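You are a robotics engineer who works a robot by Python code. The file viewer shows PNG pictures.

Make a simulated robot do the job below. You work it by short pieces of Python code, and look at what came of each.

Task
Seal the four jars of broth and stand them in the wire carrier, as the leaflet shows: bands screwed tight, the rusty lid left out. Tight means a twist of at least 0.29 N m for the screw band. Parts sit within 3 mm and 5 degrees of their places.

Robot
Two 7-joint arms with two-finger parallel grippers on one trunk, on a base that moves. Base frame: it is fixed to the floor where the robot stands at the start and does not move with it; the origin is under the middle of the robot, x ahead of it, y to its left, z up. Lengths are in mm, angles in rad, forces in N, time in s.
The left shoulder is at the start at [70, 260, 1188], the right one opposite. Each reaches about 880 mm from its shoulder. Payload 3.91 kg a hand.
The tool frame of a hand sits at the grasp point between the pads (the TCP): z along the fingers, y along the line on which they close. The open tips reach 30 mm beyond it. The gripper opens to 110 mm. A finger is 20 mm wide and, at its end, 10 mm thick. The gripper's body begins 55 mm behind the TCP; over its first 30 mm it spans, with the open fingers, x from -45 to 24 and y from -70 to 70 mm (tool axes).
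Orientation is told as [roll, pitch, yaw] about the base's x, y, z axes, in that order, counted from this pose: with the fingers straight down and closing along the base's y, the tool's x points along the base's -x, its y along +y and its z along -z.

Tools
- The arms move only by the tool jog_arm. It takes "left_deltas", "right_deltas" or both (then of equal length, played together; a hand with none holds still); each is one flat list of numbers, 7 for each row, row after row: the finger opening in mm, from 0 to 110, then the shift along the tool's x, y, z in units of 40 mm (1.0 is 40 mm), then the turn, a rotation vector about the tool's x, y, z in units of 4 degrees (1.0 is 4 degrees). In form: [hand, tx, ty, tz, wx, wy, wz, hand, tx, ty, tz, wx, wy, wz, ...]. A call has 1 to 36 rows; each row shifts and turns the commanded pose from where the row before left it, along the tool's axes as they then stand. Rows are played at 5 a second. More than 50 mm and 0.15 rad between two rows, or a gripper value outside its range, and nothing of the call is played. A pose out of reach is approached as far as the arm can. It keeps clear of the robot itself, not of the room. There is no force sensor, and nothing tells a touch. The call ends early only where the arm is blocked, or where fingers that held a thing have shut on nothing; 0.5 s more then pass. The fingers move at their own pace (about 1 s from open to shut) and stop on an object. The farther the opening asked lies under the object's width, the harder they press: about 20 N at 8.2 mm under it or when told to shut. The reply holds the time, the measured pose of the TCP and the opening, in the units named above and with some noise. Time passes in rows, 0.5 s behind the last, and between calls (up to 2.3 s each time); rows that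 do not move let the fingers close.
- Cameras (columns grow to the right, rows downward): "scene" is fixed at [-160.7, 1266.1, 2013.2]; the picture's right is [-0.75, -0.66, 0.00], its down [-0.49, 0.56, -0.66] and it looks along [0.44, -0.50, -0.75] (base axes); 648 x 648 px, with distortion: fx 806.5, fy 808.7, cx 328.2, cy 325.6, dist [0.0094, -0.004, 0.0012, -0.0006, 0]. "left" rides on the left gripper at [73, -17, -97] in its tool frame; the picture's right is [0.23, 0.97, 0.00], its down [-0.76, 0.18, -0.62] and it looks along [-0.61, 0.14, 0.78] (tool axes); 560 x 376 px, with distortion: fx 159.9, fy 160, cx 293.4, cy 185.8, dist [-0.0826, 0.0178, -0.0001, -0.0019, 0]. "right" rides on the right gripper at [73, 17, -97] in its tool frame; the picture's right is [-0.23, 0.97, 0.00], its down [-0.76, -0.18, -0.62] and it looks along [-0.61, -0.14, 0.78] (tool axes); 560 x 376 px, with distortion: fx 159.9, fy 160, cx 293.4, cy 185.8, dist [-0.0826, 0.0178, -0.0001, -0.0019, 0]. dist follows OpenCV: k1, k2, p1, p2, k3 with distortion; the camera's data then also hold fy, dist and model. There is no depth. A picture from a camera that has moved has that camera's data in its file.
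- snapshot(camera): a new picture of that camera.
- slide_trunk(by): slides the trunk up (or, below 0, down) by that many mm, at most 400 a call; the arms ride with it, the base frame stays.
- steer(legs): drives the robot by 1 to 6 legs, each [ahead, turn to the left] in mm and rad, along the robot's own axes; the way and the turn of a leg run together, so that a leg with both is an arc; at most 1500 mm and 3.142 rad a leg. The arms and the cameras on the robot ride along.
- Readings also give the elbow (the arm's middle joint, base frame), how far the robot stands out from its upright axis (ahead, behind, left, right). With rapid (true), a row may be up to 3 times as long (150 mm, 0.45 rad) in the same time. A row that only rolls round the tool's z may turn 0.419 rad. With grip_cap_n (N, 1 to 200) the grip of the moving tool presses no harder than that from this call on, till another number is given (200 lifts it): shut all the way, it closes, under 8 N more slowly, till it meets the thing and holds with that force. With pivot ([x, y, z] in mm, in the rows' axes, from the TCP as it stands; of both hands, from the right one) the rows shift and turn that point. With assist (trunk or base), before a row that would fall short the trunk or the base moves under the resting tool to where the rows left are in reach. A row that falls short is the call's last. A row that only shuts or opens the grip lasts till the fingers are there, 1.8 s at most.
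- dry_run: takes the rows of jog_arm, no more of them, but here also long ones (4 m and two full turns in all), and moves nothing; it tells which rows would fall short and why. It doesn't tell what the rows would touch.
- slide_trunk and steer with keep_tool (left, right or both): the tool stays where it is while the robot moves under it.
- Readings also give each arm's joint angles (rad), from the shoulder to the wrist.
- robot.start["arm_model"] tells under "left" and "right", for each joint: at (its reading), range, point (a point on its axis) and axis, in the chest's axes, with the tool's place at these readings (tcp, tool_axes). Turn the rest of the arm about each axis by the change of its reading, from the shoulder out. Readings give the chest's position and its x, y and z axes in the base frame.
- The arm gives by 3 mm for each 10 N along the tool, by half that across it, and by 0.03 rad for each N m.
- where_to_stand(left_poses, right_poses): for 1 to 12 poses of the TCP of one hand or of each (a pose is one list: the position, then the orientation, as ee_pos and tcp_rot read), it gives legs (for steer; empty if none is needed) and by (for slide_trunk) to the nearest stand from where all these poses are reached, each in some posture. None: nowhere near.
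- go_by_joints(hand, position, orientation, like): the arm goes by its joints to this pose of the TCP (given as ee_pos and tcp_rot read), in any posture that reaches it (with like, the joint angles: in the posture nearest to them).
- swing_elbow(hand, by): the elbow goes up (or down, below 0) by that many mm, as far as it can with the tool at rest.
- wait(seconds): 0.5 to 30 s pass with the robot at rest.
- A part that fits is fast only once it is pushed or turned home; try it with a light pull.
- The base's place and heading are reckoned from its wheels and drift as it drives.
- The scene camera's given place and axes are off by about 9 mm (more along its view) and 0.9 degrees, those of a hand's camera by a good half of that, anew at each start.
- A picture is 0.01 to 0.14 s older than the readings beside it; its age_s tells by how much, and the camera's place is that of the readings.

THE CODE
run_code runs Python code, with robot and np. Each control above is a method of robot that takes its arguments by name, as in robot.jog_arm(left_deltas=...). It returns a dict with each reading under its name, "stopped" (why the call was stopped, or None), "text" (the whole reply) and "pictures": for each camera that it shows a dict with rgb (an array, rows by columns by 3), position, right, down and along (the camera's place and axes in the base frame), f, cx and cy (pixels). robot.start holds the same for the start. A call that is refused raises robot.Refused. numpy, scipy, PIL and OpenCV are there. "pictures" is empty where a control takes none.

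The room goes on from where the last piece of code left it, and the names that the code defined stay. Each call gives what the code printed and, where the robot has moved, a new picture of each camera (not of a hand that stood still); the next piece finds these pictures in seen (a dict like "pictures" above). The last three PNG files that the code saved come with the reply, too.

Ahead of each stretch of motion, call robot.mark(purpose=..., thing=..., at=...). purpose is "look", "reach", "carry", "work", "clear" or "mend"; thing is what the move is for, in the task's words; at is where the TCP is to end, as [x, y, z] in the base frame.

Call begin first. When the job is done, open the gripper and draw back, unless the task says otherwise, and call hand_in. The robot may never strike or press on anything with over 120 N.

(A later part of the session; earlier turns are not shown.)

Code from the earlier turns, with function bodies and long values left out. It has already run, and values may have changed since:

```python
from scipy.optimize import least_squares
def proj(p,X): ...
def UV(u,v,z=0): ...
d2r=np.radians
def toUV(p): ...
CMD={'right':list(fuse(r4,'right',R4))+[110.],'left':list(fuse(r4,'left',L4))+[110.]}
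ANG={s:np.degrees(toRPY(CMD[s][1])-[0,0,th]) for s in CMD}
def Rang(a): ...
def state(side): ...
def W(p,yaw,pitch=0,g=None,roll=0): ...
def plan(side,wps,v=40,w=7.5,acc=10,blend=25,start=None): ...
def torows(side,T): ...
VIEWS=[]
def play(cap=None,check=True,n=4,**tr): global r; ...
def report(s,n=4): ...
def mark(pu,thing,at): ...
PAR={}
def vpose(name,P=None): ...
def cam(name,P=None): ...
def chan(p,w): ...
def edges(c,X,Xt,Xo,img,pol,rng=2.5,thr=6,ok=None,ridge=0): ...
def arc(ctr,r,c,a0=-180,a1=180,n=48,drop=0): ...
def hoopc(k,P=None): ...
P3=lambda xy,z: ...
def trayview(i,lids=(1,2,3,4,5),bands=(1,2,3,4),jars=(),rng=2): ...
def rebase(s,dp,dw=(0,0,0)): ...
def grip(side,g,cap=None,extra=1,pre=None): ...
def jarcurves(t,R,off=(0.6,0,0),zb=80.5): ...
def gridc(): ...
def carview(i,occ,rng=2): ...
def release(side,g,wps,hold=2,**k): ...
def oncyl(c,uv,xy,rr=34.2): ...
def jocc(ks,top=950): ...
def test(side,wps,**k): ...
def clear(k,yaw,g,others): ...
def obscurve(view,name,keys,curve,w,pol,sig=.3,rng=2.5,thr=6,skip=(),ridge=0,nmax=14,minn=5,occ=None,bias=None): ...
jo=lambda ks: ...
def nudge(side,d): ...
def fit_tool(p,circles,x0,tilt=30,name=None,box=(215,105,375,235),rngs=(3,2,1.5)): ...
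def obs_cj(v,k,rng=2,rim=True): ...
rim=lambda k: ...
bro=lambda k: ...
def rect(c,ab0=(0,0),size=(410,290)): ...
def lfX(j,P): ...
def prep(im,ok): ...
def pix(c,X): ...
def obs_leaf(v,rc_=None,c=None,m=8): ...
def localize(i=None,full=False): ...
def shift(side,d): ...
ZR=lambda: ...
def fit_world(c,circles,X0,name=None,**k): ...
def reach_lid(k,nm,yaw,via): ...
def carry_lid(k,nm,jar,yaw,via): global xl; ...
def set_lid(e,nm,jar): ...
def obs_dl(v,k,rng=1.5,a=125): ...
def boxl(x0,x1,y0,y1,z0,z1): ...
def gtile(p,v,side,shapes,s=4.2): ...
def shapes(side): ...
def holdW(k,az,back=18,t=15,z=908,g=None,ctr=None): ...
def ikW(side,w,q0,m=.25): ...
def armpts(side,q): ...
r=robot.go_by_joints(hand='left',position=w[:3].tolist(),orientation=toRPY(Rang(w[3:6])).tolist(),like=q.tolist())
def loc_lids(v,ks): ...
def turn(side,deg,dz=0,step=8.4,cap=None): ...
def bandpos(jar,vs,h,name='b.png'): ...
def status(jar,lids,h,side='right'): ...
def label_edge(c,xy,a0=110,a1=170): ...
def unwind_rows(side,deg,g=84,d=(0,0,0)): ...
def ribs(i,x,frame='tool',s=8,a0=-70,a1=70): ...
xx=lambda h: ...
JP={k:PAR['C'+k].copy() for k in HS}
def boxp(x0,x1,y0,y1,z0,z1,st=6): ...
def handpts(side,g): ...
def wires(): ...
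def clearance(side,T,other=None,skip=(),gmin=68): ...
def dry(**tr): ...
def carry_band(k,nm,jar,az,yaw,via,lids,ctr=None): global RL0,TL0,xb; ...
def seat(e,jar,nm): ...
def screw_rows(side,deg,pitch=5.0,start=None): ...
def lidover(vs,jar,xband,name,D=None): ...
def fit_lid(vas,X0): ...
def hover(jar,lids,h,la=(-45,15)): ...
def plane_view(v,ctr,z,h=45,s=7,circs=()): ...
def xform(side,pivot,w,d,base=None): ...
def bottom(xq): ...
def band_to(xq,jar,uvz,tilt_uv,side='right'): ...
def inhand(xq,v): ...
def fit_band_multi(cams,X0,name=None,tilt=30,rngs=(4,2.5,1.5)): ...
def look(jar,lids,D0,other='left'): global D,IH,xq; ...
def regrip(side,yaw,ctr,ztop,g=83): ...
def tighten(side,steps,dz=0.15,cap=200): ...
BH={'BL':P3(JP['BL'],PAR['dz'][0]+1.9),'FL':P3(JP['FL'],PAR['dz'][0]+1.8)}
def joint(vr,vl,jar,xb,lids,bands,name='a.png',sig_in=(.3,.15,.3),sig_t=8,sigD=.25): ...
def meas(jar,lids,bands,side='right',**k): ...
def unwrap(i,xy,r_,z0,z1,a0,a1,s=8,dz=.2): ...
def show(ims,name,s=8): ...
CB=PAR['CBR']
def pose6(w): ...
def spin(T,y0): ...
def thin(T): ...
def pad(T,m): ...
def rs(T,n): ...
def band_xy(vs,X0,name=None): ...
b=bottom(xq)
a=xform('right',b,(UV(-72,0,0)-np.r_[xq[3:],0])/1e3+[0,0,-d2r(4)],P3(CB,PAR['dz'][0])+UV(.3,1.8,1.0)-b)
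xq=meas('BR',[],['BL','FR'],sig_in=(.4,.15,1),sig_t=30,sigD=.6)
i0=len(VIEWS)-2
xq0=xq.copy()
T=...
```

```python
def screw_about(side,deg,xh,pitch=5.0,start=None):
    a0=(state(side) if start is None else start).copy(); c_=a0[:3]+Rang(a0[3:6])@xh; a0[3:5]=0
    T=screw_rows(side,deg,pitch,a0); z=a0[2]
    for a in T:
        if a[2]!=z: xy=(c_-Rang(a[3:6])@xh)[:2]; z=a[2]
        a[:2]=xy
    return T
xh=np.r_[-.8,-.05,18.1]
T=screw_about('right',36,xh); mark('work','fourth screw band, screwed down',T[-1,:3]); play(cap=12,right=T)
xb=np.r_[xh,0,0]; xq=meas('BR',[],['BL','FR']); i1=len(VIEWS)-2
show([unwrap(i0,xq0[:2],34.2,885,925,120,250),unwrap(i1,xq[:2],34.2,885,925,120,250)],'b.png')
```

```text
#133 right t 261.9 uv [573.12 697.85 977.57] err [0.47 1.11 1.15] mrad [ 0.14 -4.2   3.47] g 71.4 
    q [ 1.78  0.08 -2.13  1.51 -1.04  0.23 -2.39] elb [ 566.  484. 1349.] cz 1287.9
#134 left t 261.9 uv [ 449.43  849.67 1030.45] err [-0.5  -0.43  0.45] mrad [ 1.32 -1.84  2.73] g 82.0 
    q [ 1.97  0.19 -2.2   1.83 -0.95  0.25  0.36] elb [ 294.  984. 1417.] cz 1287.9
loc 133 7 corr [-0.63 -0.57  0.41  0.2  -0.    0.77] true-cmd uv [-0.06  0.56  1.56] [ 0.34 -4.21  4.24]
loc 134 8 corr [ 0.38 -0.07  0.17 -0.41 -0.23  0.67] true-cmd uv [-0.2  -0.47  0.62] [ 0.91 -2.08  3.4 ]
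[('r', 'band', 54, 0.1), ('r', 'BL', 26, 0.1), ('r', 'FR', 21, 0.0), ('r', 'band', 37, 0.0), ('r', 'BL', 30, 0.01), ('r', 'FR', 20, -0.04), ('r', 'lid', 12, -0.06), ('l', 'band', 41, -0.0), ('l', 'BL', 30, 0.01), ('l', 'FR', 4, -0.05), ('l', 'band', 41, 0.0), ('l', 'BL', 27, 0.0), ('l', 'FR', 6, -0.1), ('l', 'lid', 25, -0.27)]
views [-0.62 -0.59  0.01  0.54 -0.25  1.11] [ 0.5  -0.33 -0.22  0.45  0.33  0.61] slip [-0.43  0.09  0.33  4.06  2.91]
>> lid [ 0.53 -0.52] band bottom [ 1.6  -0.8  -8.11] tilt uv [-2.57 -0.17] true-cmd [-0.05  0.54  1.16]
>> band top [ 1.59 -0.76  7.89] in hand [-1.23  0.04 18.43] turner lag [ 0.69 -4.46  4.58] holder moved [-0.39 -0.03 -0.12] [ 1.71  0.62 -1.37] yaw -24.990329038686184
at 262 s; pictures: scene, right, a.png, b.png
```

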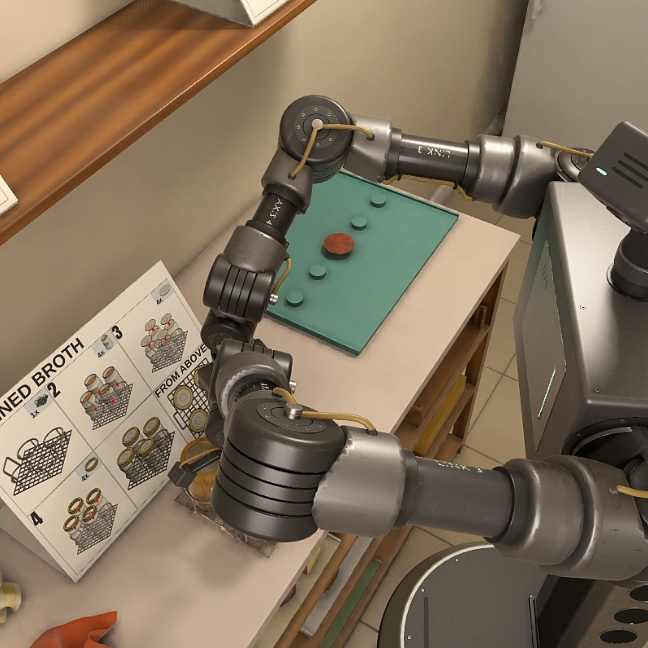

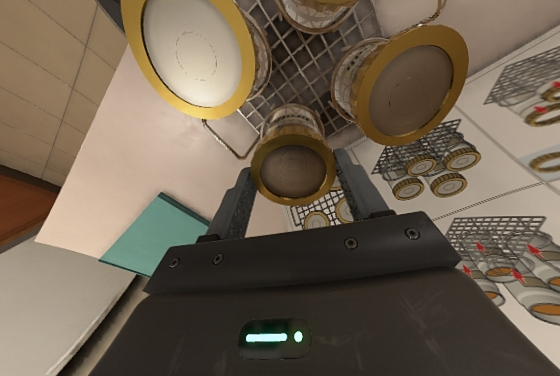

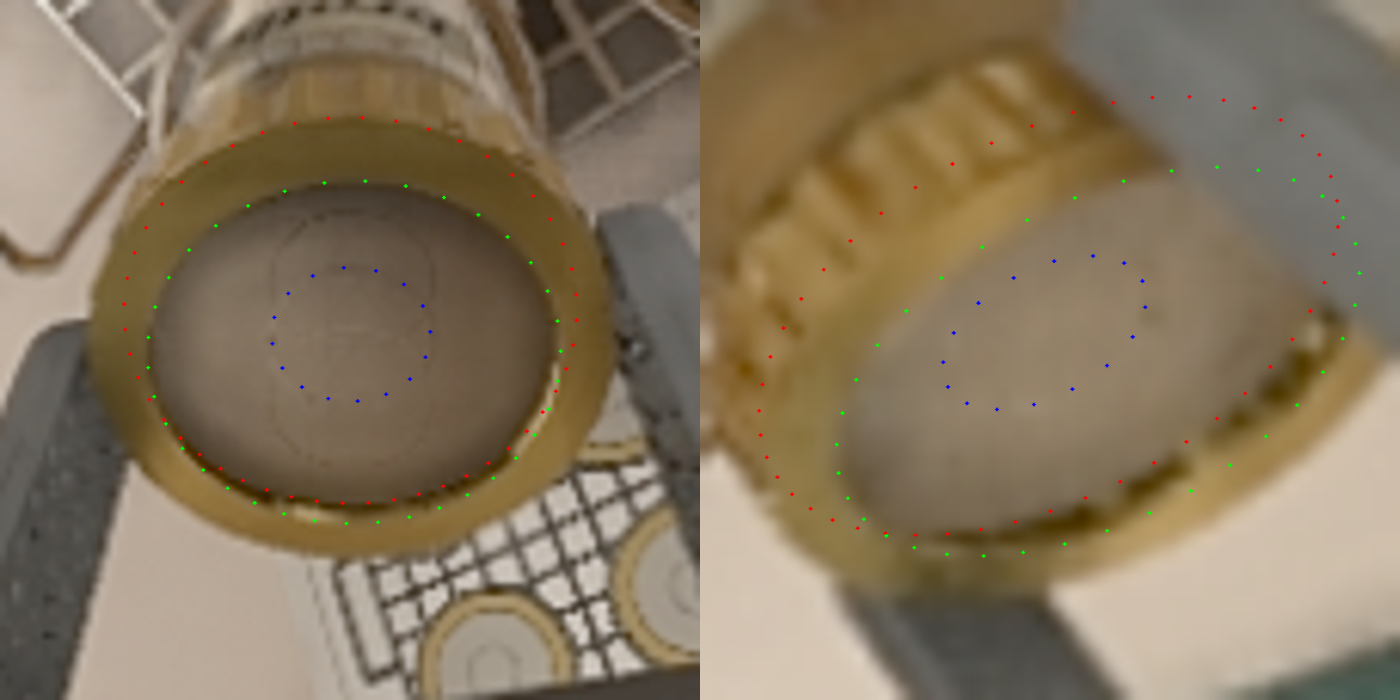

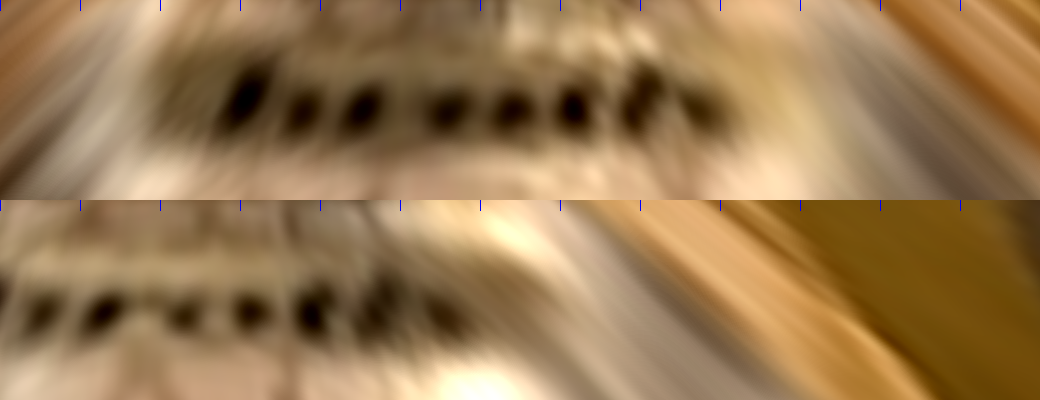

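```python
JP['BR']=xq[:2].copy(); CJ=xq[:2].copy()
aR=state('right'); aR[6]=84
def hR(a_,**k): return holdW('BR',a_,**k)-[0,0,0,0,0,360,0]
def clr_from(side,T,other,**k):
    sv={s:(CMD[s],ANG[s]) for s in CMD}; o='left' if side=='right' else 'right'
    for s,A in ((side,T),(o,other)): CMD[s]=[A[0,:3].copy(),Rang(A[0,3:6]),A[0,6]]; ANG[s]=A[0,3:6].copy()
    try: return clearance(side,T,other,**k)
    finally:
        for s in sv: CMD[s],ANG[s]=sv[s]
Lrot=np.array([W(P3(CJ,970),y,g=82) for y in range(380,40,-15)])
for a_ in (78,84,90):
  for t,z in ((15,908),(15,911),(18,908),(12,912)):
    T2=plan('right',[hR(a_,t=t,z=z,ctr=CJ)],start=hR(a_,back=95,t=t,z=z,g=84,ctr=CJ),v=14,acc=4)
    c1=clr_from('right',T2,np.array([state('left')])); c2=clr_from('left',Lrot,T2[-1:]*[1,1,1,1,1,1,0])
    print(a_,t,z,{k:c1[k] for k in ('FR','BL','wire','leaf')},'L',{k:c2[k] for k in ('hand','leaf','FR','BL')})
```

```text
78 15 908 {'FR': (8.9, 9.0), 'BL': (52.8, 9.0), 'wire': (3.4, 9.0), 'leaf': (39.0, 9.0)} L {'hand': (10.6, 5.0), 'leaf': (61.7, 20.0), 'FR': (7.1, 9.0), 'BL': (6.3, 15.0)}
78 15 911 {'FR': (8.9, 9.0), 'BL': (52.8, 9.0), 'wire': (6.1, 9.0), 'leaf': (40.5, 9.0)} L {'hand': (7.7, 18.5), 'leaf': (61.7, 20.0), 'FR': (7.1, 9.0), 'BL': (6.3, 15.0)}
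78 18 908 {'FR': (8.9, 9.0), 'BL': (52.5, 9.0), 'wire': (7.1, 9.0), 'leaf': (38.9, 9.0)} L {'hand': (8.2, 12.0), 'leaf': (61.7, 20.0), 'FR': (7.1, 9.0), 'BL': (6.3, 15.0)}
78 12 912 {'FR': (8.9, 9.0), 'BL': (53.2, 9.0), 'wire': (3.2, 9.0), 'leaf': (41.1, 9.0)} L {'hand': (9.1, 5.0), 'leaf': (61.7, 20.0), 'FR': (7.1, 9.0), 'BL': (6.3, 15.0)}
84 15 908 {'FR': (10.2, 9.0), 'BL': (57.5, 9.0), 'wire': (9.5, 9.0), 'leaf': (38.4, 9.0)} L {'hand': (10.7, 18.0), 'leaf': (61.7, 20.0), 'FR': (7.1, 9.0), 'BL': (6.3, 15.0)}
84 15 911 {'FR': (10.2, 9.0), 'BL': (57.5, 9.0), 'wire': (11.0, 9.0), 'leaf': (39.9, 9.0)} L {'hand': (7.8, 18.0), 'leaf': (61.7, 20.0), 'FR': (7.1, 9.0), 'BL': (6.3, 15.0)}
84 18 908 {'FR': (10.2, 9.0), 'BL': (57.1, 9.0), 'wire': (11.8, 9.0), 'leaf': (38.7, 9.0)} L {'hand': (8.1, 0.5), 'leaf': (61.7, 20.0), 'FR': (7.1, 9.0), 'BL': (6.3, 15.0)}
84 12 912 {'FR': (10.2, 9.0), 'BL': (57.8, 9.0), 'wire': (9.2, 9.0), 'leaf': (39.6, 9.0)} L {'hand': (9.1, 4.5), 'leaf': (61.7, 20.0), 'FR': (7.1, 9.0), 'BL': (6.3, 15.0)}
90 15 908 {'FR': (11.2, 9.0), 'BL': (62.1, 9.0), 'wire': (12.1, 9.0), 'leaf': (32.7, 9.0)} L {'hand': (10.6, 11.0), 'leaf': (61.7, 20.0), 'FR': (7.1, 9.0), 'BL': (6.3, 15.0)}
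90 15 911 {'FR': (11.2, 9.0), 'BL': (62.1, 9.0), 'wire': (15.1, 9.0), 'leaf': (34.1, 9.0)} L {'hand': (7.7, 23.0), 'leaf': (61.7, 20.0), 'FR': (7.1, 9.0), 'BL': (6.3, 15.0)}
90 18 908 {'FR': (11.1, 9.0), 'BL': (61.8, 9.0), 'wire': (12.8, 9.0), 'leaf': (34.6, 9.0)} L {'hand': (8.2, 17.5), 'leaf': (61.7, 20.0), 'FR': (7.1, 9.0), 'BL': (6.3, 15.0)}
90 12 912 {'FR': (11.3, 9.0), 'BL': (62.4, 9.0), 'wire': (12.9, 9.0), 'leaf': (32.7, 9.0)} L {'hand': (9.1, 12.5), 'leaf': (61.7, 20.0), 'FR': (7.1, 9.0), 'BL': (6.3, 15.0)}
at 262 s; pictures: none, as the robot has not moved
```

```python
aL=state('left'); azr=85
for mid,ym,pm in ((UV(560,610,1010),-80,25),(UV(565,620,1005),-90,35),(UV(560,600,1000),-100,35),(UV(570,600,1000),-100,45)):
    TR=np.r_[[aR]*2,plan('right',[shift('right',[0,0,38])*[1,1,1,1,1,1,np.nan],W(mid,ym,pm),hR(azr,back=100,ctr=CJ)],start=aR,v=30,w=7.5,acc=8,blend=22)]
    T2=plan('right',[hR(azr,ctr=CJ)],start=TR[-1],v=14,acc=4)
    TL=np.r_[[aL]*5,plan('left',[W(UV(490,810,1025),300),W(P3(CJ,1008),370)],v=30,w=8.2,acc=8,blend=40)]
    TL2=plan('left',[W(P3(CJ,977),370)],start=TL[-1],v=10,acc=4); m=max(len(TL),len(TR))
    print(dry(right=TR,left=TL)); print('  R',clearance('right',TR,TL)); print('  L',clearance('left',TL,TR))
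    A=np.r_[rs(pad(TL,m),22),rs(TL2,4),rs(screw_rows('left',310,start=TL2[-1]),10)]; B=pad(np.r_[rs(pad(TR,m),22),rs(T2,4)],36)
    print('  ',robot.dry_run(left_deltas=torows('left',A),right_deltas=torows('right',B))['text'])
```

```text
(27, 'every row is in reach')
  R {'FR': (38.8, 18.5), 'FL': (71.4, 0.5), 'BR': (4.0, 4.0), 'BL': (9.5, 2.5), 'wire': (17.1, 27.0), 'top': (65.0, 22.0), 'leaf': (51.5, 27.0), 'hand': (28.6, 4.0)}
  L {'FR': (23.2, 22.5), 'FL': (27.2, 20.5), 'BR': (18.0, 27.0), 'BL': (18.0, 27.0), 'wire': (83.2, 25.5), 'top': (135.0, 27.0), 'leaf': (107.1, 27.0), 'hand': (28.6, 4.0)}
   every row is in reach
(27, 'every row is in reach')
  R {'FR': (28.9, 13.5), 'FL': (71.4, 0.5), 'BR': (4.0, 4.0), 'BL': (9.5, 2.5), 'wire': (17.1, 27.0), 'top': (65.0, 23.0), 'leaf': (51.5, 27.0), 'hand': (28.5, 4.0)}
  L {'FR': (23.2, 22.5), 'FL': (27.2, 20.5), 'BR': (18.0, 27.0), 'BL': (18.0, 27.0), 'wire': (83.2, 25.5), 'top': (135.0, 27.0), 'leaf': (107.1, 27.0), 'hand': (28.5, 4.0)}
   every row is in reach
(27, 'every row is in reach')
  R {'FR': (33.2, 12.0), 'FL': (71.4, 0.5), 'BR': (4.0, 4.0), 'BL': (9.5, 2.5), 'wire': (17.1, 27.0), 'top': (65.0, 24.0), 'leaf': (51.5, 27.0), 'hand': (28.6, 4.0)}
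  L {'FR': (23.2, 22.5), 'FL': (27.2, 20.5), 'BR': (18.0, 27.0), 'BL': (18.0, 27.0), 'wire': (83.2, 25.5), 'top': (135.0, 27.0), 'leaf': (107.1, 27.0), 'hand': (28.6, 4.0)}
   every row is in reach
(27, 'every row is in reach')
  R {'FR': (34.2, 12.0), 'FL': (71.4, 0.5), 'BR': (4.0, 4.0), 'BL': (9.5, 2.5), 'wire': (17.1, 27.0), 'top': (65.0, 23.0), 'leaf': (51.5, 27.0), 'hand': (28.6, 4.0)}
  L {'FR': (23.2, 22.5), 'FL': (27.2, 20.5), 'BR': (18.0, 27.0), 'BL': (18.0, 27.0), 'wire': (83.2, 25.5), 'top': (135.0, 27.0), 'leaf': (107.1, 27.0), 'hand': (28.6, 4.0)}
   every row is in reach
at 262 s; pictures: scene
```

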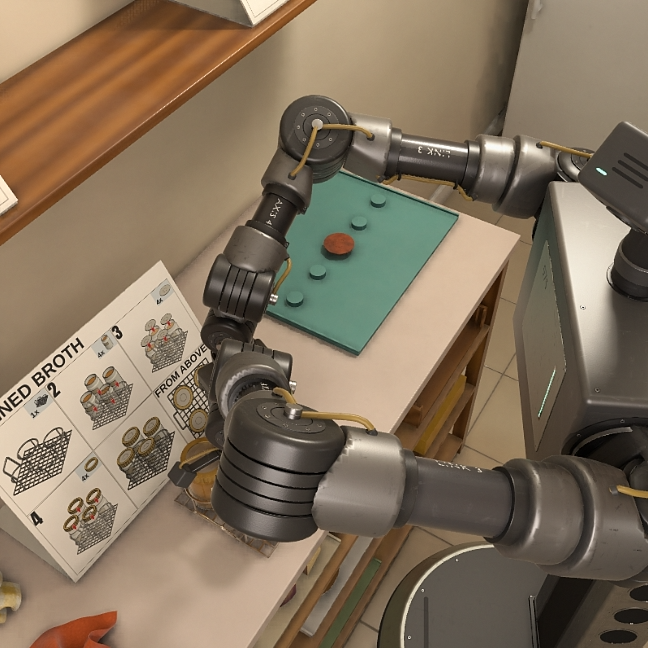

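```python
mid,ym,pm=UV(562,612,1006),-85,32
TR=np.r_[[aR]*2,plan('right',[shift('right',[0,0,38])*[1,1,1,1,1,1,np.nan],W(mid,ym,pm),hR(azr,back=95,ctr=CJ)],start=aR,v=30,w=7.5,acc=8,blend=22)]
TL=np.r_[[aL]*5,plan('left',[W(UV(490,810,1025),300),W(P3(CJ,1004),370,g=84)],v=30,w=8.2,acc=8,blend=40)]
print(clearance('right',TR,TL))
mark('reach','last jar of broth, to hold it against turning',hR(azr,ctr=CJ)[:3])
play(right=TR,left=TL); iR,iL=len(VIEWS)-2,len(VIEWS)-1
vr,tr_,Rr=localize(iR); vl,tl,Rl=localize(iL)
x=bandpos('BR',[vl,vr],8); print('in left hand',Rl.T@(x[:3]-tl),'jar in right',Rr.T@(P3(x,908)-tr_))
```

```text
{'FR': (35.2, 18.5), 'FL': (71.4, 0.5), 'BR': (4.0, 4.0), 'BL': (9.5, 2.5), 'wire': (15.0, 27.0), 'top': (63.7, 22.0), 'leaf': (50.3, 22.0), 'hand': (28.6, 4.0)}
#135 right t 268.1 uv [566.55 606.21 932.52] err [ 0.79  0.87 -0.07] mrad [-2.65 -2.14  3.89] g 83.7 
    q [ 0.93  0.92 -1.76  1.88  0.27  0.03 -2.17] elb [ 527.  152. 1133.] cz 1288.2
#136 left t 268.1 uv [ 574.23  696.14 1004.73] err [ 0.74 -0.64  0.73] mrad [ 3.63 -1.01  1.22] g 85.1 
    q [ 1.68 -0.29 -1.89  0.99 -1.33  0.27  2.6 ] elb [ 375.  820. 1312.] cz 1288.2
loc 135 19 corr [-0.03 -0.77 -0.    0.29 -0.07 -0.21] true-cmd uv [ 0.76 -0.04 -0.07] [-2.36 -2.21  3.68]
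loc 136 5 corr [-0.39 -0.72 -0.37 -0.12  0.48  0.08] true-cmd uv [ 0.1  -1.4   0.36] [ 3.51 -0.54  1.3 ]
BAND BR [ 1.85 -0.18  7.79] tilt [-0.87  2.48] [60, 54, 36, 28] 0.17
in left hand [-0.43  1.78 45.31] jar in right [ 0.46 -0.26 95.53]
at 268 s; pictures: scene, right, left, b.png
```

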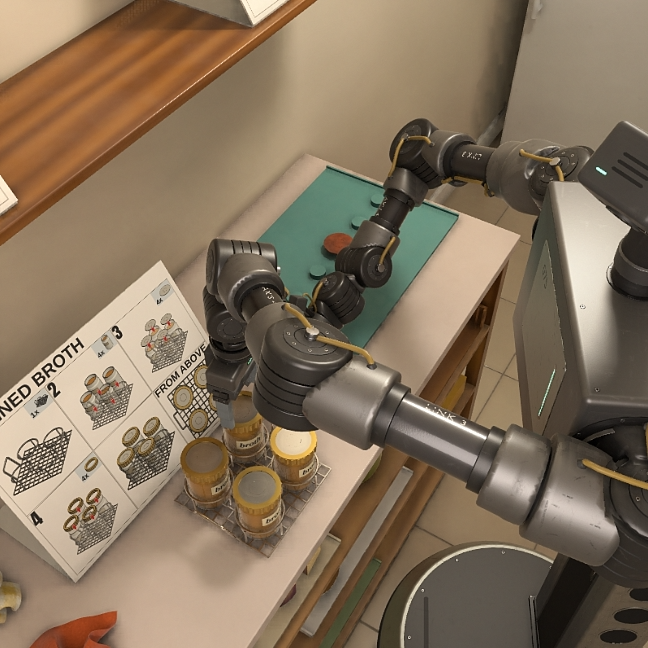

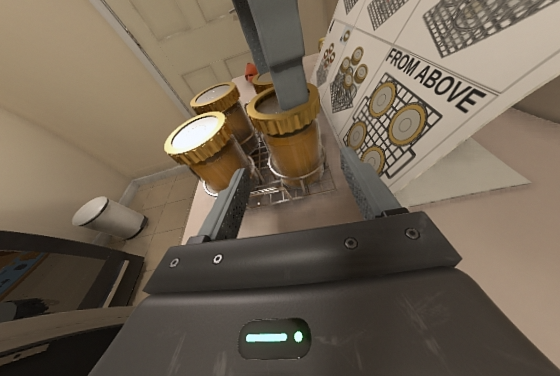

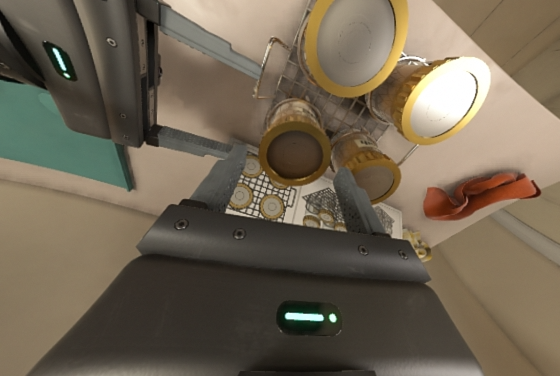

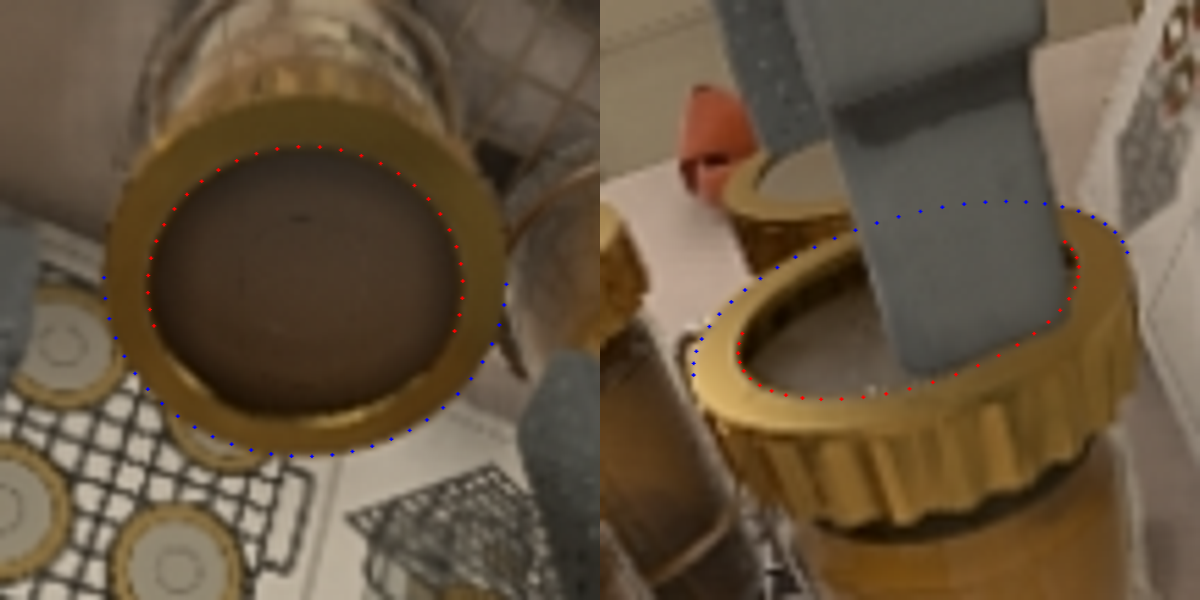

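```python
eR=tr_-CMD['right'][0]; eL=tl-CMD['left'][0]; JP['BR']=x[:2].copy()
CN=CB+UV(.1,-.1,0)[:2]
T2=plan('right',[hR(azr,ctr=CN-eR[:2])],v=14,acc=4); TL2=plan('left',[W(P3(CN,x[2]+17.5)-eL,370,g=83)],v=8,acc=3)
print(clearance('right',T2,TL2)); print(clearance('left',TL2,T2))
play(right=T2,left=TL2); iR,iL=len(VIEWS)-2,len(VIEWS)-1
vr,tr_,Rr=localize(iR); vl,tl,Rl=localize(iL)
x=bandpos('BR',[vl,vr],8); jr=Rr.T@(P3(CN,908)-tr_); print('in left hand',Rl.T@(x[:3]-tl),'aim in right',jr); assert abs(jr[1])<2
mark('work','last jar of broth, held against turning',CMD['right'][0])
grip('right',0,cap=200,extra=0,pre=nudge('right',[0,jr[1],0]) if abs(jr[1])>.7 else None); report('left'); iR,iL=len(VIEWS)-2,len(VIEWS)-1
vr,TL0,RL0=localize(iR); vl,tl,Rl=localize(iL)
x=bandpos('BR',[vl,vr],8); xh=Rl.T@(x[:3]-tl); print('in left hand',xh)
```

```text
{'FR': (8.0, 9.0), 'FL': (61.2, 9.0), 'BR': (5.5, 9.0), 'BL': (58.6, 9.0), 'wire': (9.9, 9.0), 'top': (43.8, 9.0), 'leaf': (40.2, 9.0), 'hand': (13.5, 9.0)}
{'FR': (53.6, 9.0), 'FL': (53.3, 6.0), 'BR': (2.2, 6.0), 'BL': (6.2, 9.0), 'wire': (53.5, 9.0), 'top': (103.2, 9.0), 'leaf': (92.9, 6.0), 'hand': (13.5, 9.0)}
#137 right t 270.1 uv [570.49 681.22 912.46] err [ 0.46  1.04 -0.2 ] mrad [-3.01 -1.87  4.81] g 83.7 
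    q [ 0.94  0.72 -1.76  1.73  0.26 -0.02 -2.14] elb [ 543.  223. 1103.] cz 1287.9
#138 left t 270.1 uv [572.07 698.46 977.25] err [ 0.13 -0.48  1.05] mrad [ 3.96 -1.47  2.25] g 85.1 
    q [ 1.62 -0.29 -1.92  0.98 -1.3   0.23  2.59] elb [ 376.  822. 1296.] cz 1287.9
loc 137 12 corr [ 0.25 -1.29 -0.37  0.32  0.28 -1.16] true-cmd uv [ 0.66 -0.38 -0.57] [-2.69 -1.58  3.66]
loc 138 0 corr [0. 0. 0. 0. 0. 0.] true-cmd uv [ 0.04 -0.5   1.05] [ 3.96 -1.47  2.25]
BAND BR [1.81 0.03 9.43] tilt [-10.56  -0.17] [60, 52, 3, 7] 0.15
in left hand [-1.56 -1.12 16.55] aim in right [ 0.69  0.13 18.19]
#139 right t 271.2 uv [570.21 681.27 912.58] err [ 0.17  1.03 -0.08] mrad [-1.21 -1.16  2.01] g 67.3 
    q [ 0.94  0.72 -1.75  1.73  0.27 -0.02 -2.14] elb [ 543.  224. 1102.] cz 1287.9
#140 left t 271.2 uv [571.97 698.43 977.36] err [ 0.03 -0.53  1.17] mrad [ 4.33 -2.37  2.21] g 85.1 
    q [ 1.62 -0.29 -1.92  0.98 -1.3   0.23  2.59] elb [ 376.  822. 1296.] cz 1287.9
loc 139 13 corr [ 0.15 -1.33 -0.43 -0.63  0.15 -0.25] true-cmd uv [ 0.27 -0.35 -0.51] [-1.84 -1.01  1.76]
loc 140 0 corr [0. 0. 0. 0. 0. 0.] true-cmd uv [-0.06 -0.53  1.17] [ 4.33 -2.37  2.21]
BAND BR [-0.24  0.14  9.54] tilt [-10.09  -1.55] [59, 50, 3, 8] 0.21
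in left hand [ 0.35 -0.64 16.55]
at 271 s; pictures: scene, right, left, b.png
```

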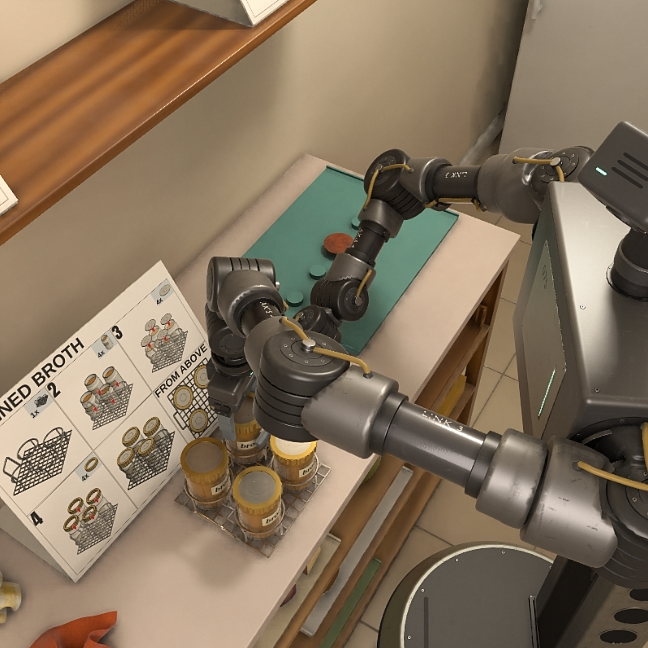

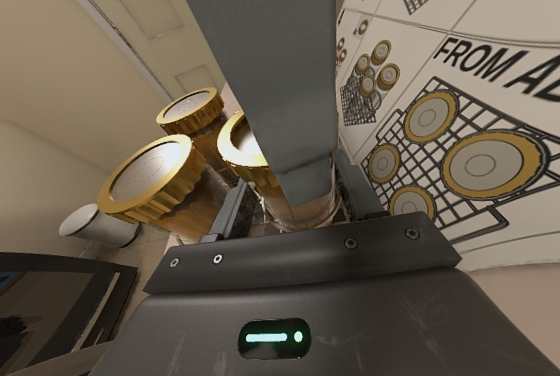

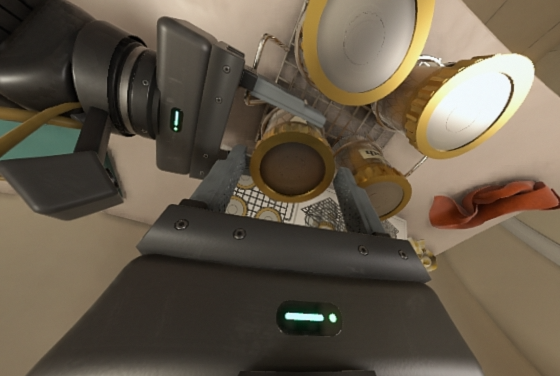

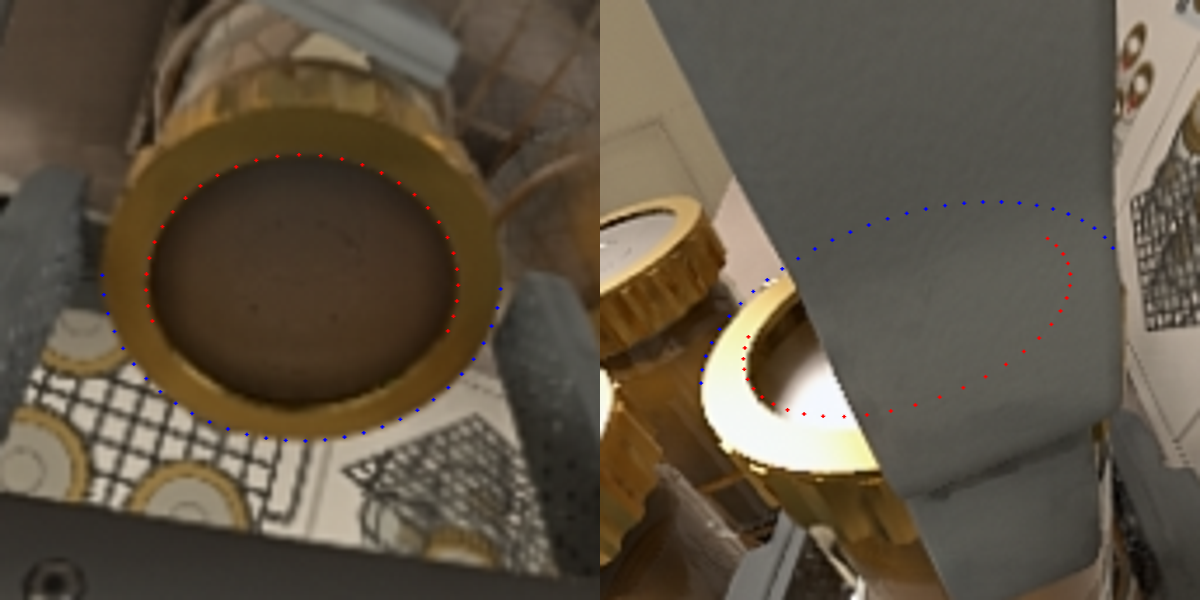

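```python
xq=joint(iL,iR,'BR',np.r_[0,-.5,17.5,0,0],[],['FR','BL'],sig_in=(1.5,1.5,1),sig_t=10,sigD=.4); tl,Rl=vpose(str(iL)); xh=Rl.T@(xq[:3]-tl); print(xh)
JP['BR']=xq[:2].copy()
a=nudge('left',[xh[0],xh[1],0]); b=a.copy(); b[6]=0; b2=b.copy(); b2[2]-=.5
for deg in (310,320): 
    T=np.r_[[a,b],screw_rows('left',deg,start=b2)]; print(dry(left=T),clearance('left',T,np.array([state('right')]),skip=['BR'],gmin=72))
```

```text
[('l', 'band', 54, 0.15), ('l', 'FR', 22, 0.07), ('l', 'BL', 15, 0.23), ('l', 'band', 50, 0.06), ('l', 'FR', 9, -0.77), ('l', 'BL', 15, -0.13), ('r', 'band', 5, -0.2), ('r', 'FR', 25, -0.01), ('r', 'band', 7, -0.71), ('r', 'FR', 17, -0.01), ('r', 'lid', 7, 0.02)]
views [-0.12 -0.86 -0.66 -0.88 -0.32  0.65] [ 0.31 -1.43 -0.44 -0.7   0.15  0.04] slip [ 0.41 -0.39 -0.92 -1.3   4.59]
>> lid [ 0.35 -0.31] band bottom [-0.56 -0.91 -7.14] tilt uv [3.4  1.49] true-cmd [-0.34 -1.36  0.51]
[ 0.41 -0.89 16.58]
(27, 'every row is in reach') {'FR': (10.1, 23.0), 'FL': (51.1, 14.5), 'BL': (6.2, 1.0), 'wire': (48.1, 19.5), 'top': (98.4, 27.0), 'leaf': (68.5, 25.0), 'hand': (12.6, 1.0)}
(28, 'every row is in reach') {'FR': (10.1, 23.0), 'FL': (51.1, 14.5), 'BL': (6.2, 1.0), 'wire': (48.1, 19.5), 'top': (98.3, 28.0), 'leaf': (68.5, 25.0), 'hand': (12.6, 1.0)}
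at 271 s; pictures: scene, a.png
```

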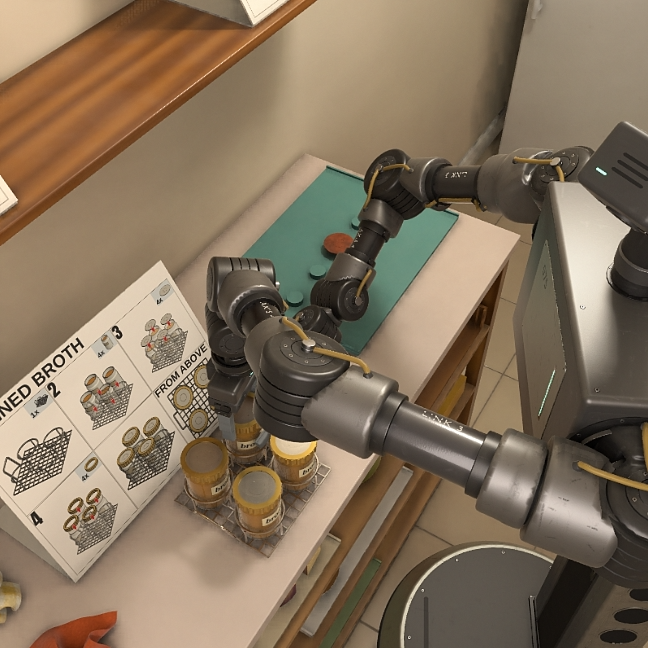

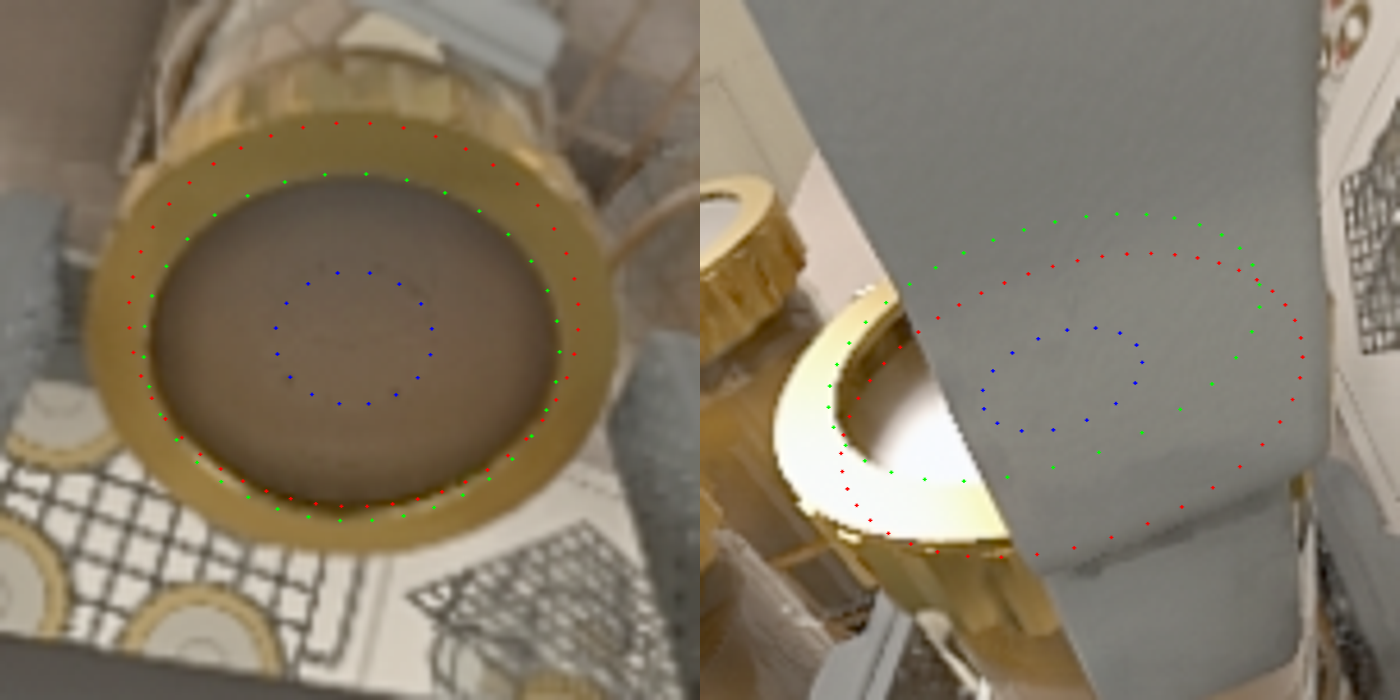

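```python
a=nudge('left',[.1,-.7,0]); b=a.copy(); b[6]=0; b2=b.copy(); b2[2]-=.5
T=np.r_[[a,b],screw_rows('left',315,start=b2)]
mark('work','fourth screw band, screwed down',T[-1,:3]); play(cap=12,left=T)
xb=np.r_[0,0,17.0,0,0.]; xq=meas('BR',[],['FR','FL','BL'],side='left')
```

```text
#141 left t 277.6 uv [572.56 697.63 971.97] err [ 0.6  -0.53  0.65] mrad [-0.93  2.83 -2.81] g 72.6 
    q [ 1.76 -0.34 -2.25  1.1  -0.95  0.48 -2.67] elb [ 373.  805. 1335.] cz 1289.5
#142 right t 277.6 uv [570.88 680.67 912.6 ] err [ 0.94  0.56 -0.06] mrad [-1.35 -1.69  0.85] g 67.3 
    q [ 0.94  0.72 -1.75  1.73  0.27 -0.02 -2.14] elb [ 545.  224. 1104.] cz 1289.5
loc 141 5 corr [-0.21 -0.72 -0.22  0.07  0.29 -0.59] true-cmd uv [ 0.17 -1.3   0.43] [-0.86  3.13 -3.4 ]
loc 142 8 corr [-0.22 -1.08 -0.5  -0.42  0.26 -0.23] true-cmd uv [ 0.62 -0.64 -0.56] [-1.76 -1.42  0.62]
[('l', 'band', 54, -0.09), ('l', 'FR', 26, 0.21), ('l', 'FL', 10, -0.14), ('l', 'BL', 6, -0.01), ('l', 'band', 41, 0.01), ('l', 'FR', 10, -0.19), ('r', 'band', 57, 0.11), ('r', 'FR', 25, -0.09), ('r', 'FL', 12, 0.11), ('r', 'BL', 23, -0.11), ('r', 'band', 32, -0.03), ('r', 'FR', 18, -0.07), ('r', 'FL', 4, -0.96), ('r', 'BL', 19, -0.09)]
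views [-0.35 -0.64 -0.31  0.4  -0.45  0.72] [-0.28 -1.36 -0.51 -0.42 -0.14 -0.49] slip [ 0.08  0.12  0.03  1.29 -6.37]
>> lid [ 0.32 -0.28] band bottom [ -0.08  -0.53 -12.64] tilt uv [ 4.37 -2.28] true-cmd [ 0.04 -1.2   0.34]
>> band top [-0.12 -0.6   3.36] in hand [ 0.08  0.12 17.03] turner lag [-0.53  2.38 -2.09] holder moved [ 0.25 -0.55 -0.06] [ 0.07 -0.82 -1.4 ] yaw 55.000000000000085
at 278 s; pictures: scene, left, a.png
```

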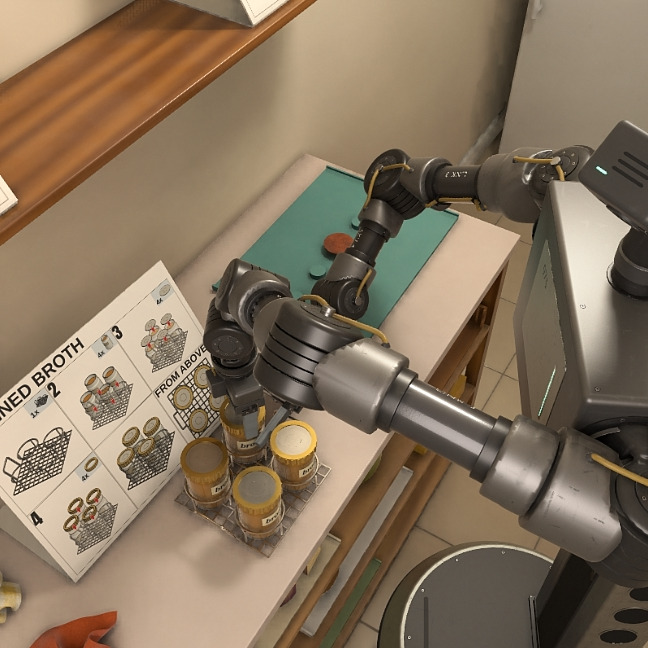

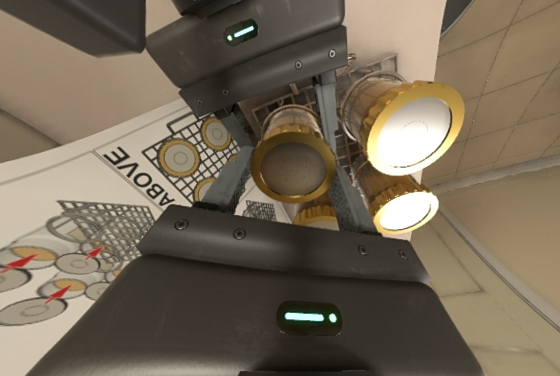

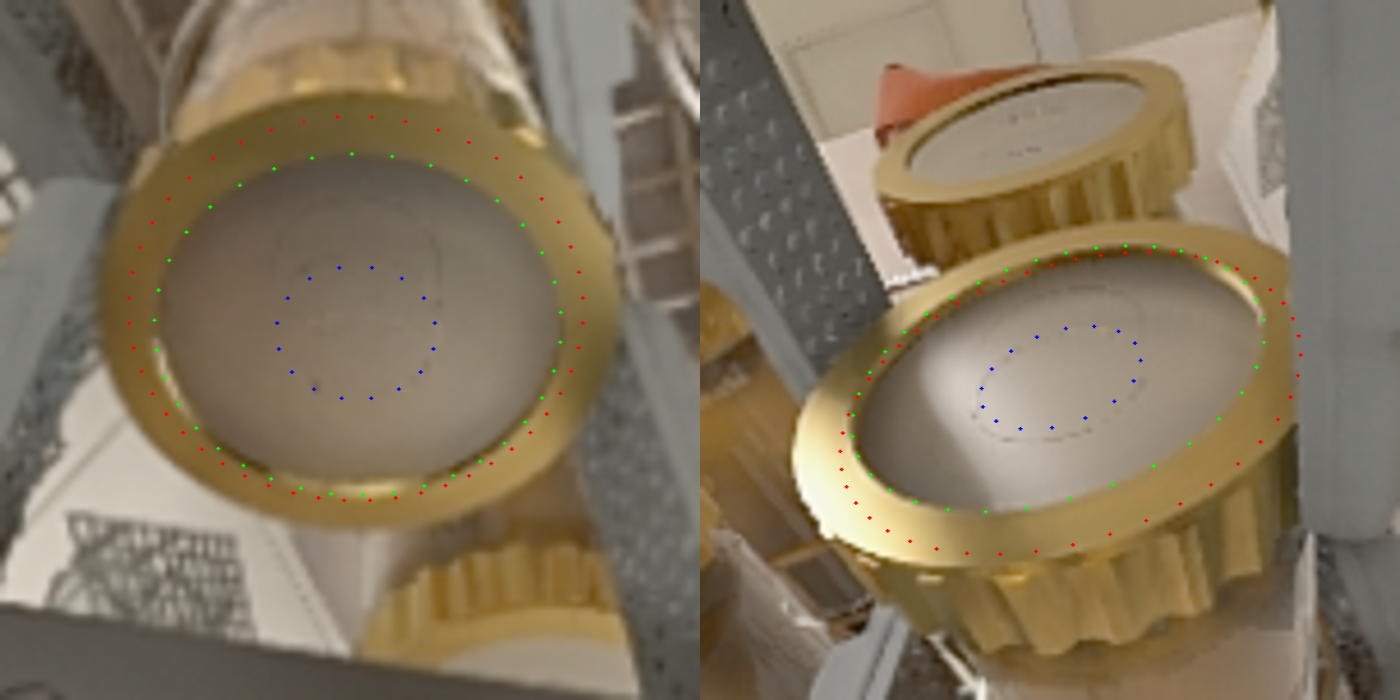

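```python
JP['BR']=xq[:2].copy()
T=regrip('left',221.5,xq[:2]-UV(0,-1.25,0)[:2],xq[2]-.3,g=82); print(dry(left=T),clearance('left',T,np.array([state('right')]),gmin=72))
mark('work','fourth screw band, screwed down',T[-1,:3]); play(left=T)
xq=meas('BR',[],['FR','FL','BL'],side='left',sig_in=(1.5,1.5,1),sig_t=10); tl,Rl=vpose(str(len(VIEWS)-2)); xh=Rl.T@(xq[:3]-tl)
```

```text
(10, 'every row is in reach') {'FR': (5.4, 4.0), 'FL': (46.2, 9.5), 'BR': (2.3, 8.0), 'BL': (5.0, 8.5), 'wire': (45.1, 7.5), 'top': (98.3, 0.5), 'leaf': (63.9, 4.0), 'hand': (12.5, 10.0)}
#143 left t 280.6 uv [572.32 697.82 971.53] err [ 0.49 -0.4   0.2 ] mrad [-5.88 -0.31  4.56] g 81.8 
    q [ 1.62 -0.29 -1.96  0.99 -1.25  0.26  0.02] elb [ 374.  820. 1298.] cz 1291.4
#144 right t 280.6 uv [570.17 681.93 912.05] err [ 0.02  1.68 -0.61] mrad [-0.11 -0.54  1.38] g 67.3 
    q [ 0.93  0.72 -1.75  1.72  0.27 -0.01 -2.14] elb [ 542.  227. 1103.] cz 1291.4
loc 143 9 corr [ 0.28  0.3   0.63  0.17 -0.32  0.27] true-cmd uv [ 0.74 -0.23  0.83] [-5.71 -0.63  4.82]
loc 144 6 corr [ 0.61 -1.68  0.07 -0.2  -0.08 -0.64] true-cmd uv [ 0.62 -0.11 -0.55] [-0.31 -0.62  0.73]
[('l', 'band', 46, -0.02), ('l', 'FL', 27, -0.09), ('l', 'BL', 21, -0.02), ('l', 'band', 27, -0.2), ('l', 'FL', 28, -0.15), ('l', 'BL', 17, -0.01), ('r', 'band', 32, -0.0), ('r', 'FR', 25, 0.08), ('r', 'FL', 17, 0.04), ('r', 'BL', 24, -0.11), ('r', 'band', 29, 0.04), ('r', 'FR', 19, -0.03), ('r', 'FL', 10, -1.1), ('r', 'BL', 14, -0.02)]
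views [-0.08  0.12  0.08  0.15 -0.92  1.1 ] [ 0.45 -1.99  0.01 -0.75 -1.05 -0.05] slip [-0.89  0.12 -0.22  3.67  1.52]
>> lid [ 0.32 -0.28] band bottom [ -0.37  -0.51 -12.44] tilt uv [-2.11  1.11] true-cmd [ 0.35 -0.35  0.28]
>> band top [-0.36 -0.48  3.56] in hand [-0.89  0.12 16.78] turner lag [-5.73 -1.23  5.65] holder moved [ 0.14 -0.04 -0.1 ] [ 0.98 -0.58 -0.43] yaw 221.50000000000003
at 281 s; pictures: scene, left, a.png
```

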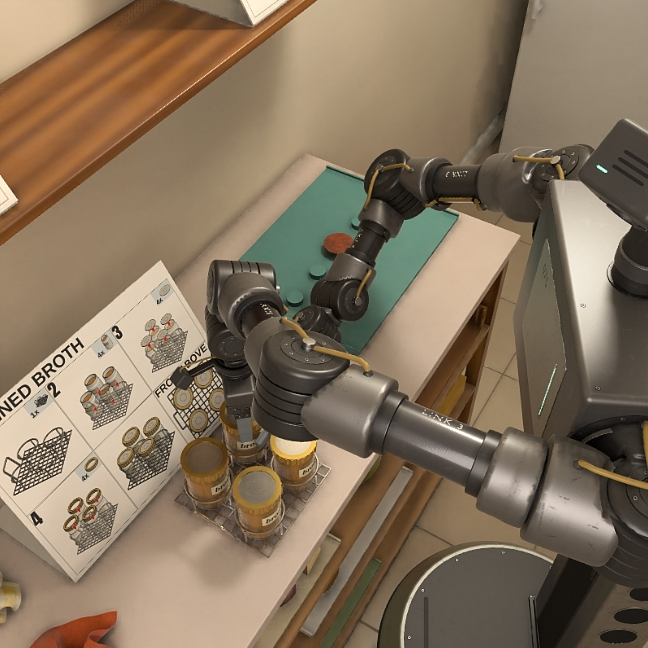

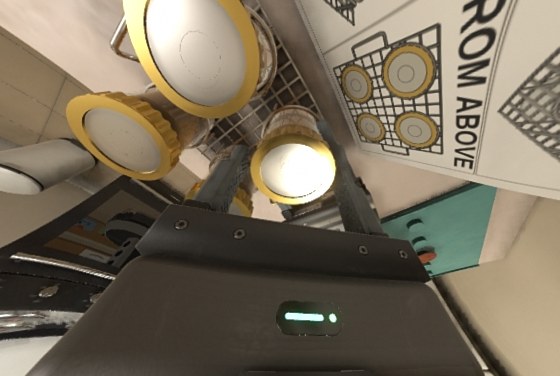

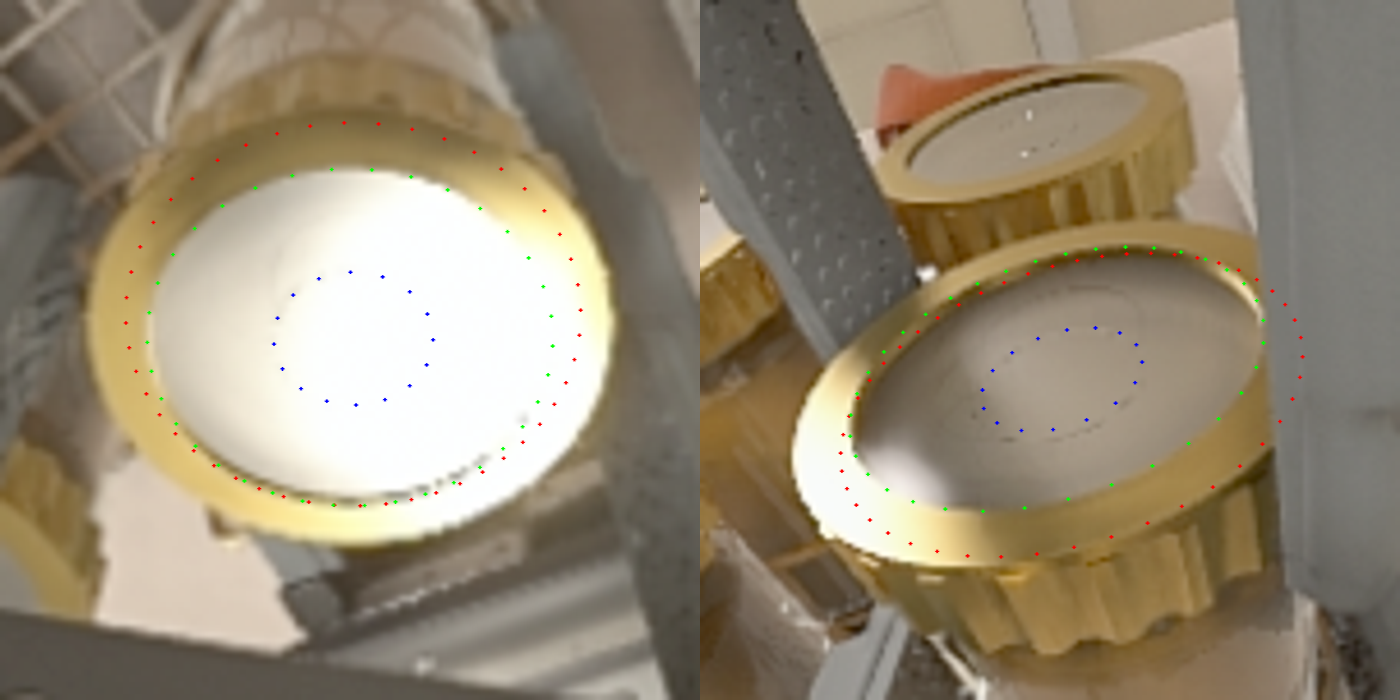

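```python
a=nudge('left',[-.5,.1,0]); b=a.copy(); b[6]=0
T=np.r_[[a,b],screw_rows('left',114,start=b)]; play(cap=12,left=T)
xq=meas('BR',[],['FR','FL','BL'],side='left'); iPre=len(VIEWS)-2
```

```text
#145 left t 283.9 uv [571.89 698.15 971.02] err [0.24 0.3  1.28] mrad [-0.35  1.09 -1.51] g 71.5 
    q [ 1.72 -0.32 -2.14  1.07 -1.08  0.41 -1.84] elb [ 377.  813. 1323.] cz 1288.3
#146 right t 283.9 uv [570.   681.5  912.34] err [-0.07  1.23 -0.32] mrad [-1.56 -2.04  0.13] g 67.3 
    q [ 0.94  0.72 -1.75  1.73  0.26 -0.02 -2.14] elb [ 539.  226. 1104.] cz 1288.3
loc 145 18 corr [ 0.27 -1.78 -0.21 -0.2   0.47  0.17] true-cmd uv [ 0.23 -1.55  1.07] [-0.55  1.55 -1.34]
loc 146 11 corr [ 0.49 -1.66 -0.09 -0.25 -0.02 -0.22] true-cmd uv [ 0.33 -0.5  -0.41] [-1.81 -2.06 -0.1 ]
[('l', 'band', 52, 0.02), ('l', 'FR', 13, -0.09), ('l', 'band', 7, -0.25), ('l', 'FR', 13, -0.13), ('r', 'band', 48, -0.0), ('r', 'FR', 19, 0.01), ('r', 'FL', 9, 0.1), ('r', 'BL', 24, -0.05), ('r', 'band', 31, -0.05), ('r', 'FR', 18, -0.06), ('r', 'FL', 12, -0.24), ('r', 'BL', 20, 0.01)]
views [ 0.17 -1.67 -0.52 -0.04  0.06 -0.23] [ 0.55 -1.74 -0.24 -0.32 -0.59  0.42] slip [-0.41  0.07  0.1   3.23  1.47]
>> lid [ 0.32 -0.28] band bottom [ -0.45  -0.83 -13.86] tilt uv [-0.63 -2.33] true-cmd [ 0.16 -1.42  0.77]
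>> band top [-0.48 -0.82  2.14] in hand [-0.41  0.07 17.1 ] turner lag [-0.4   1.14 -1.74] holder moved [ 0.11 -0.24 -0.05] [-0.04 -1.63 -1.2 ] yaw 107.50000000000001
at 284 s; pictures: scene, left, a.png
```

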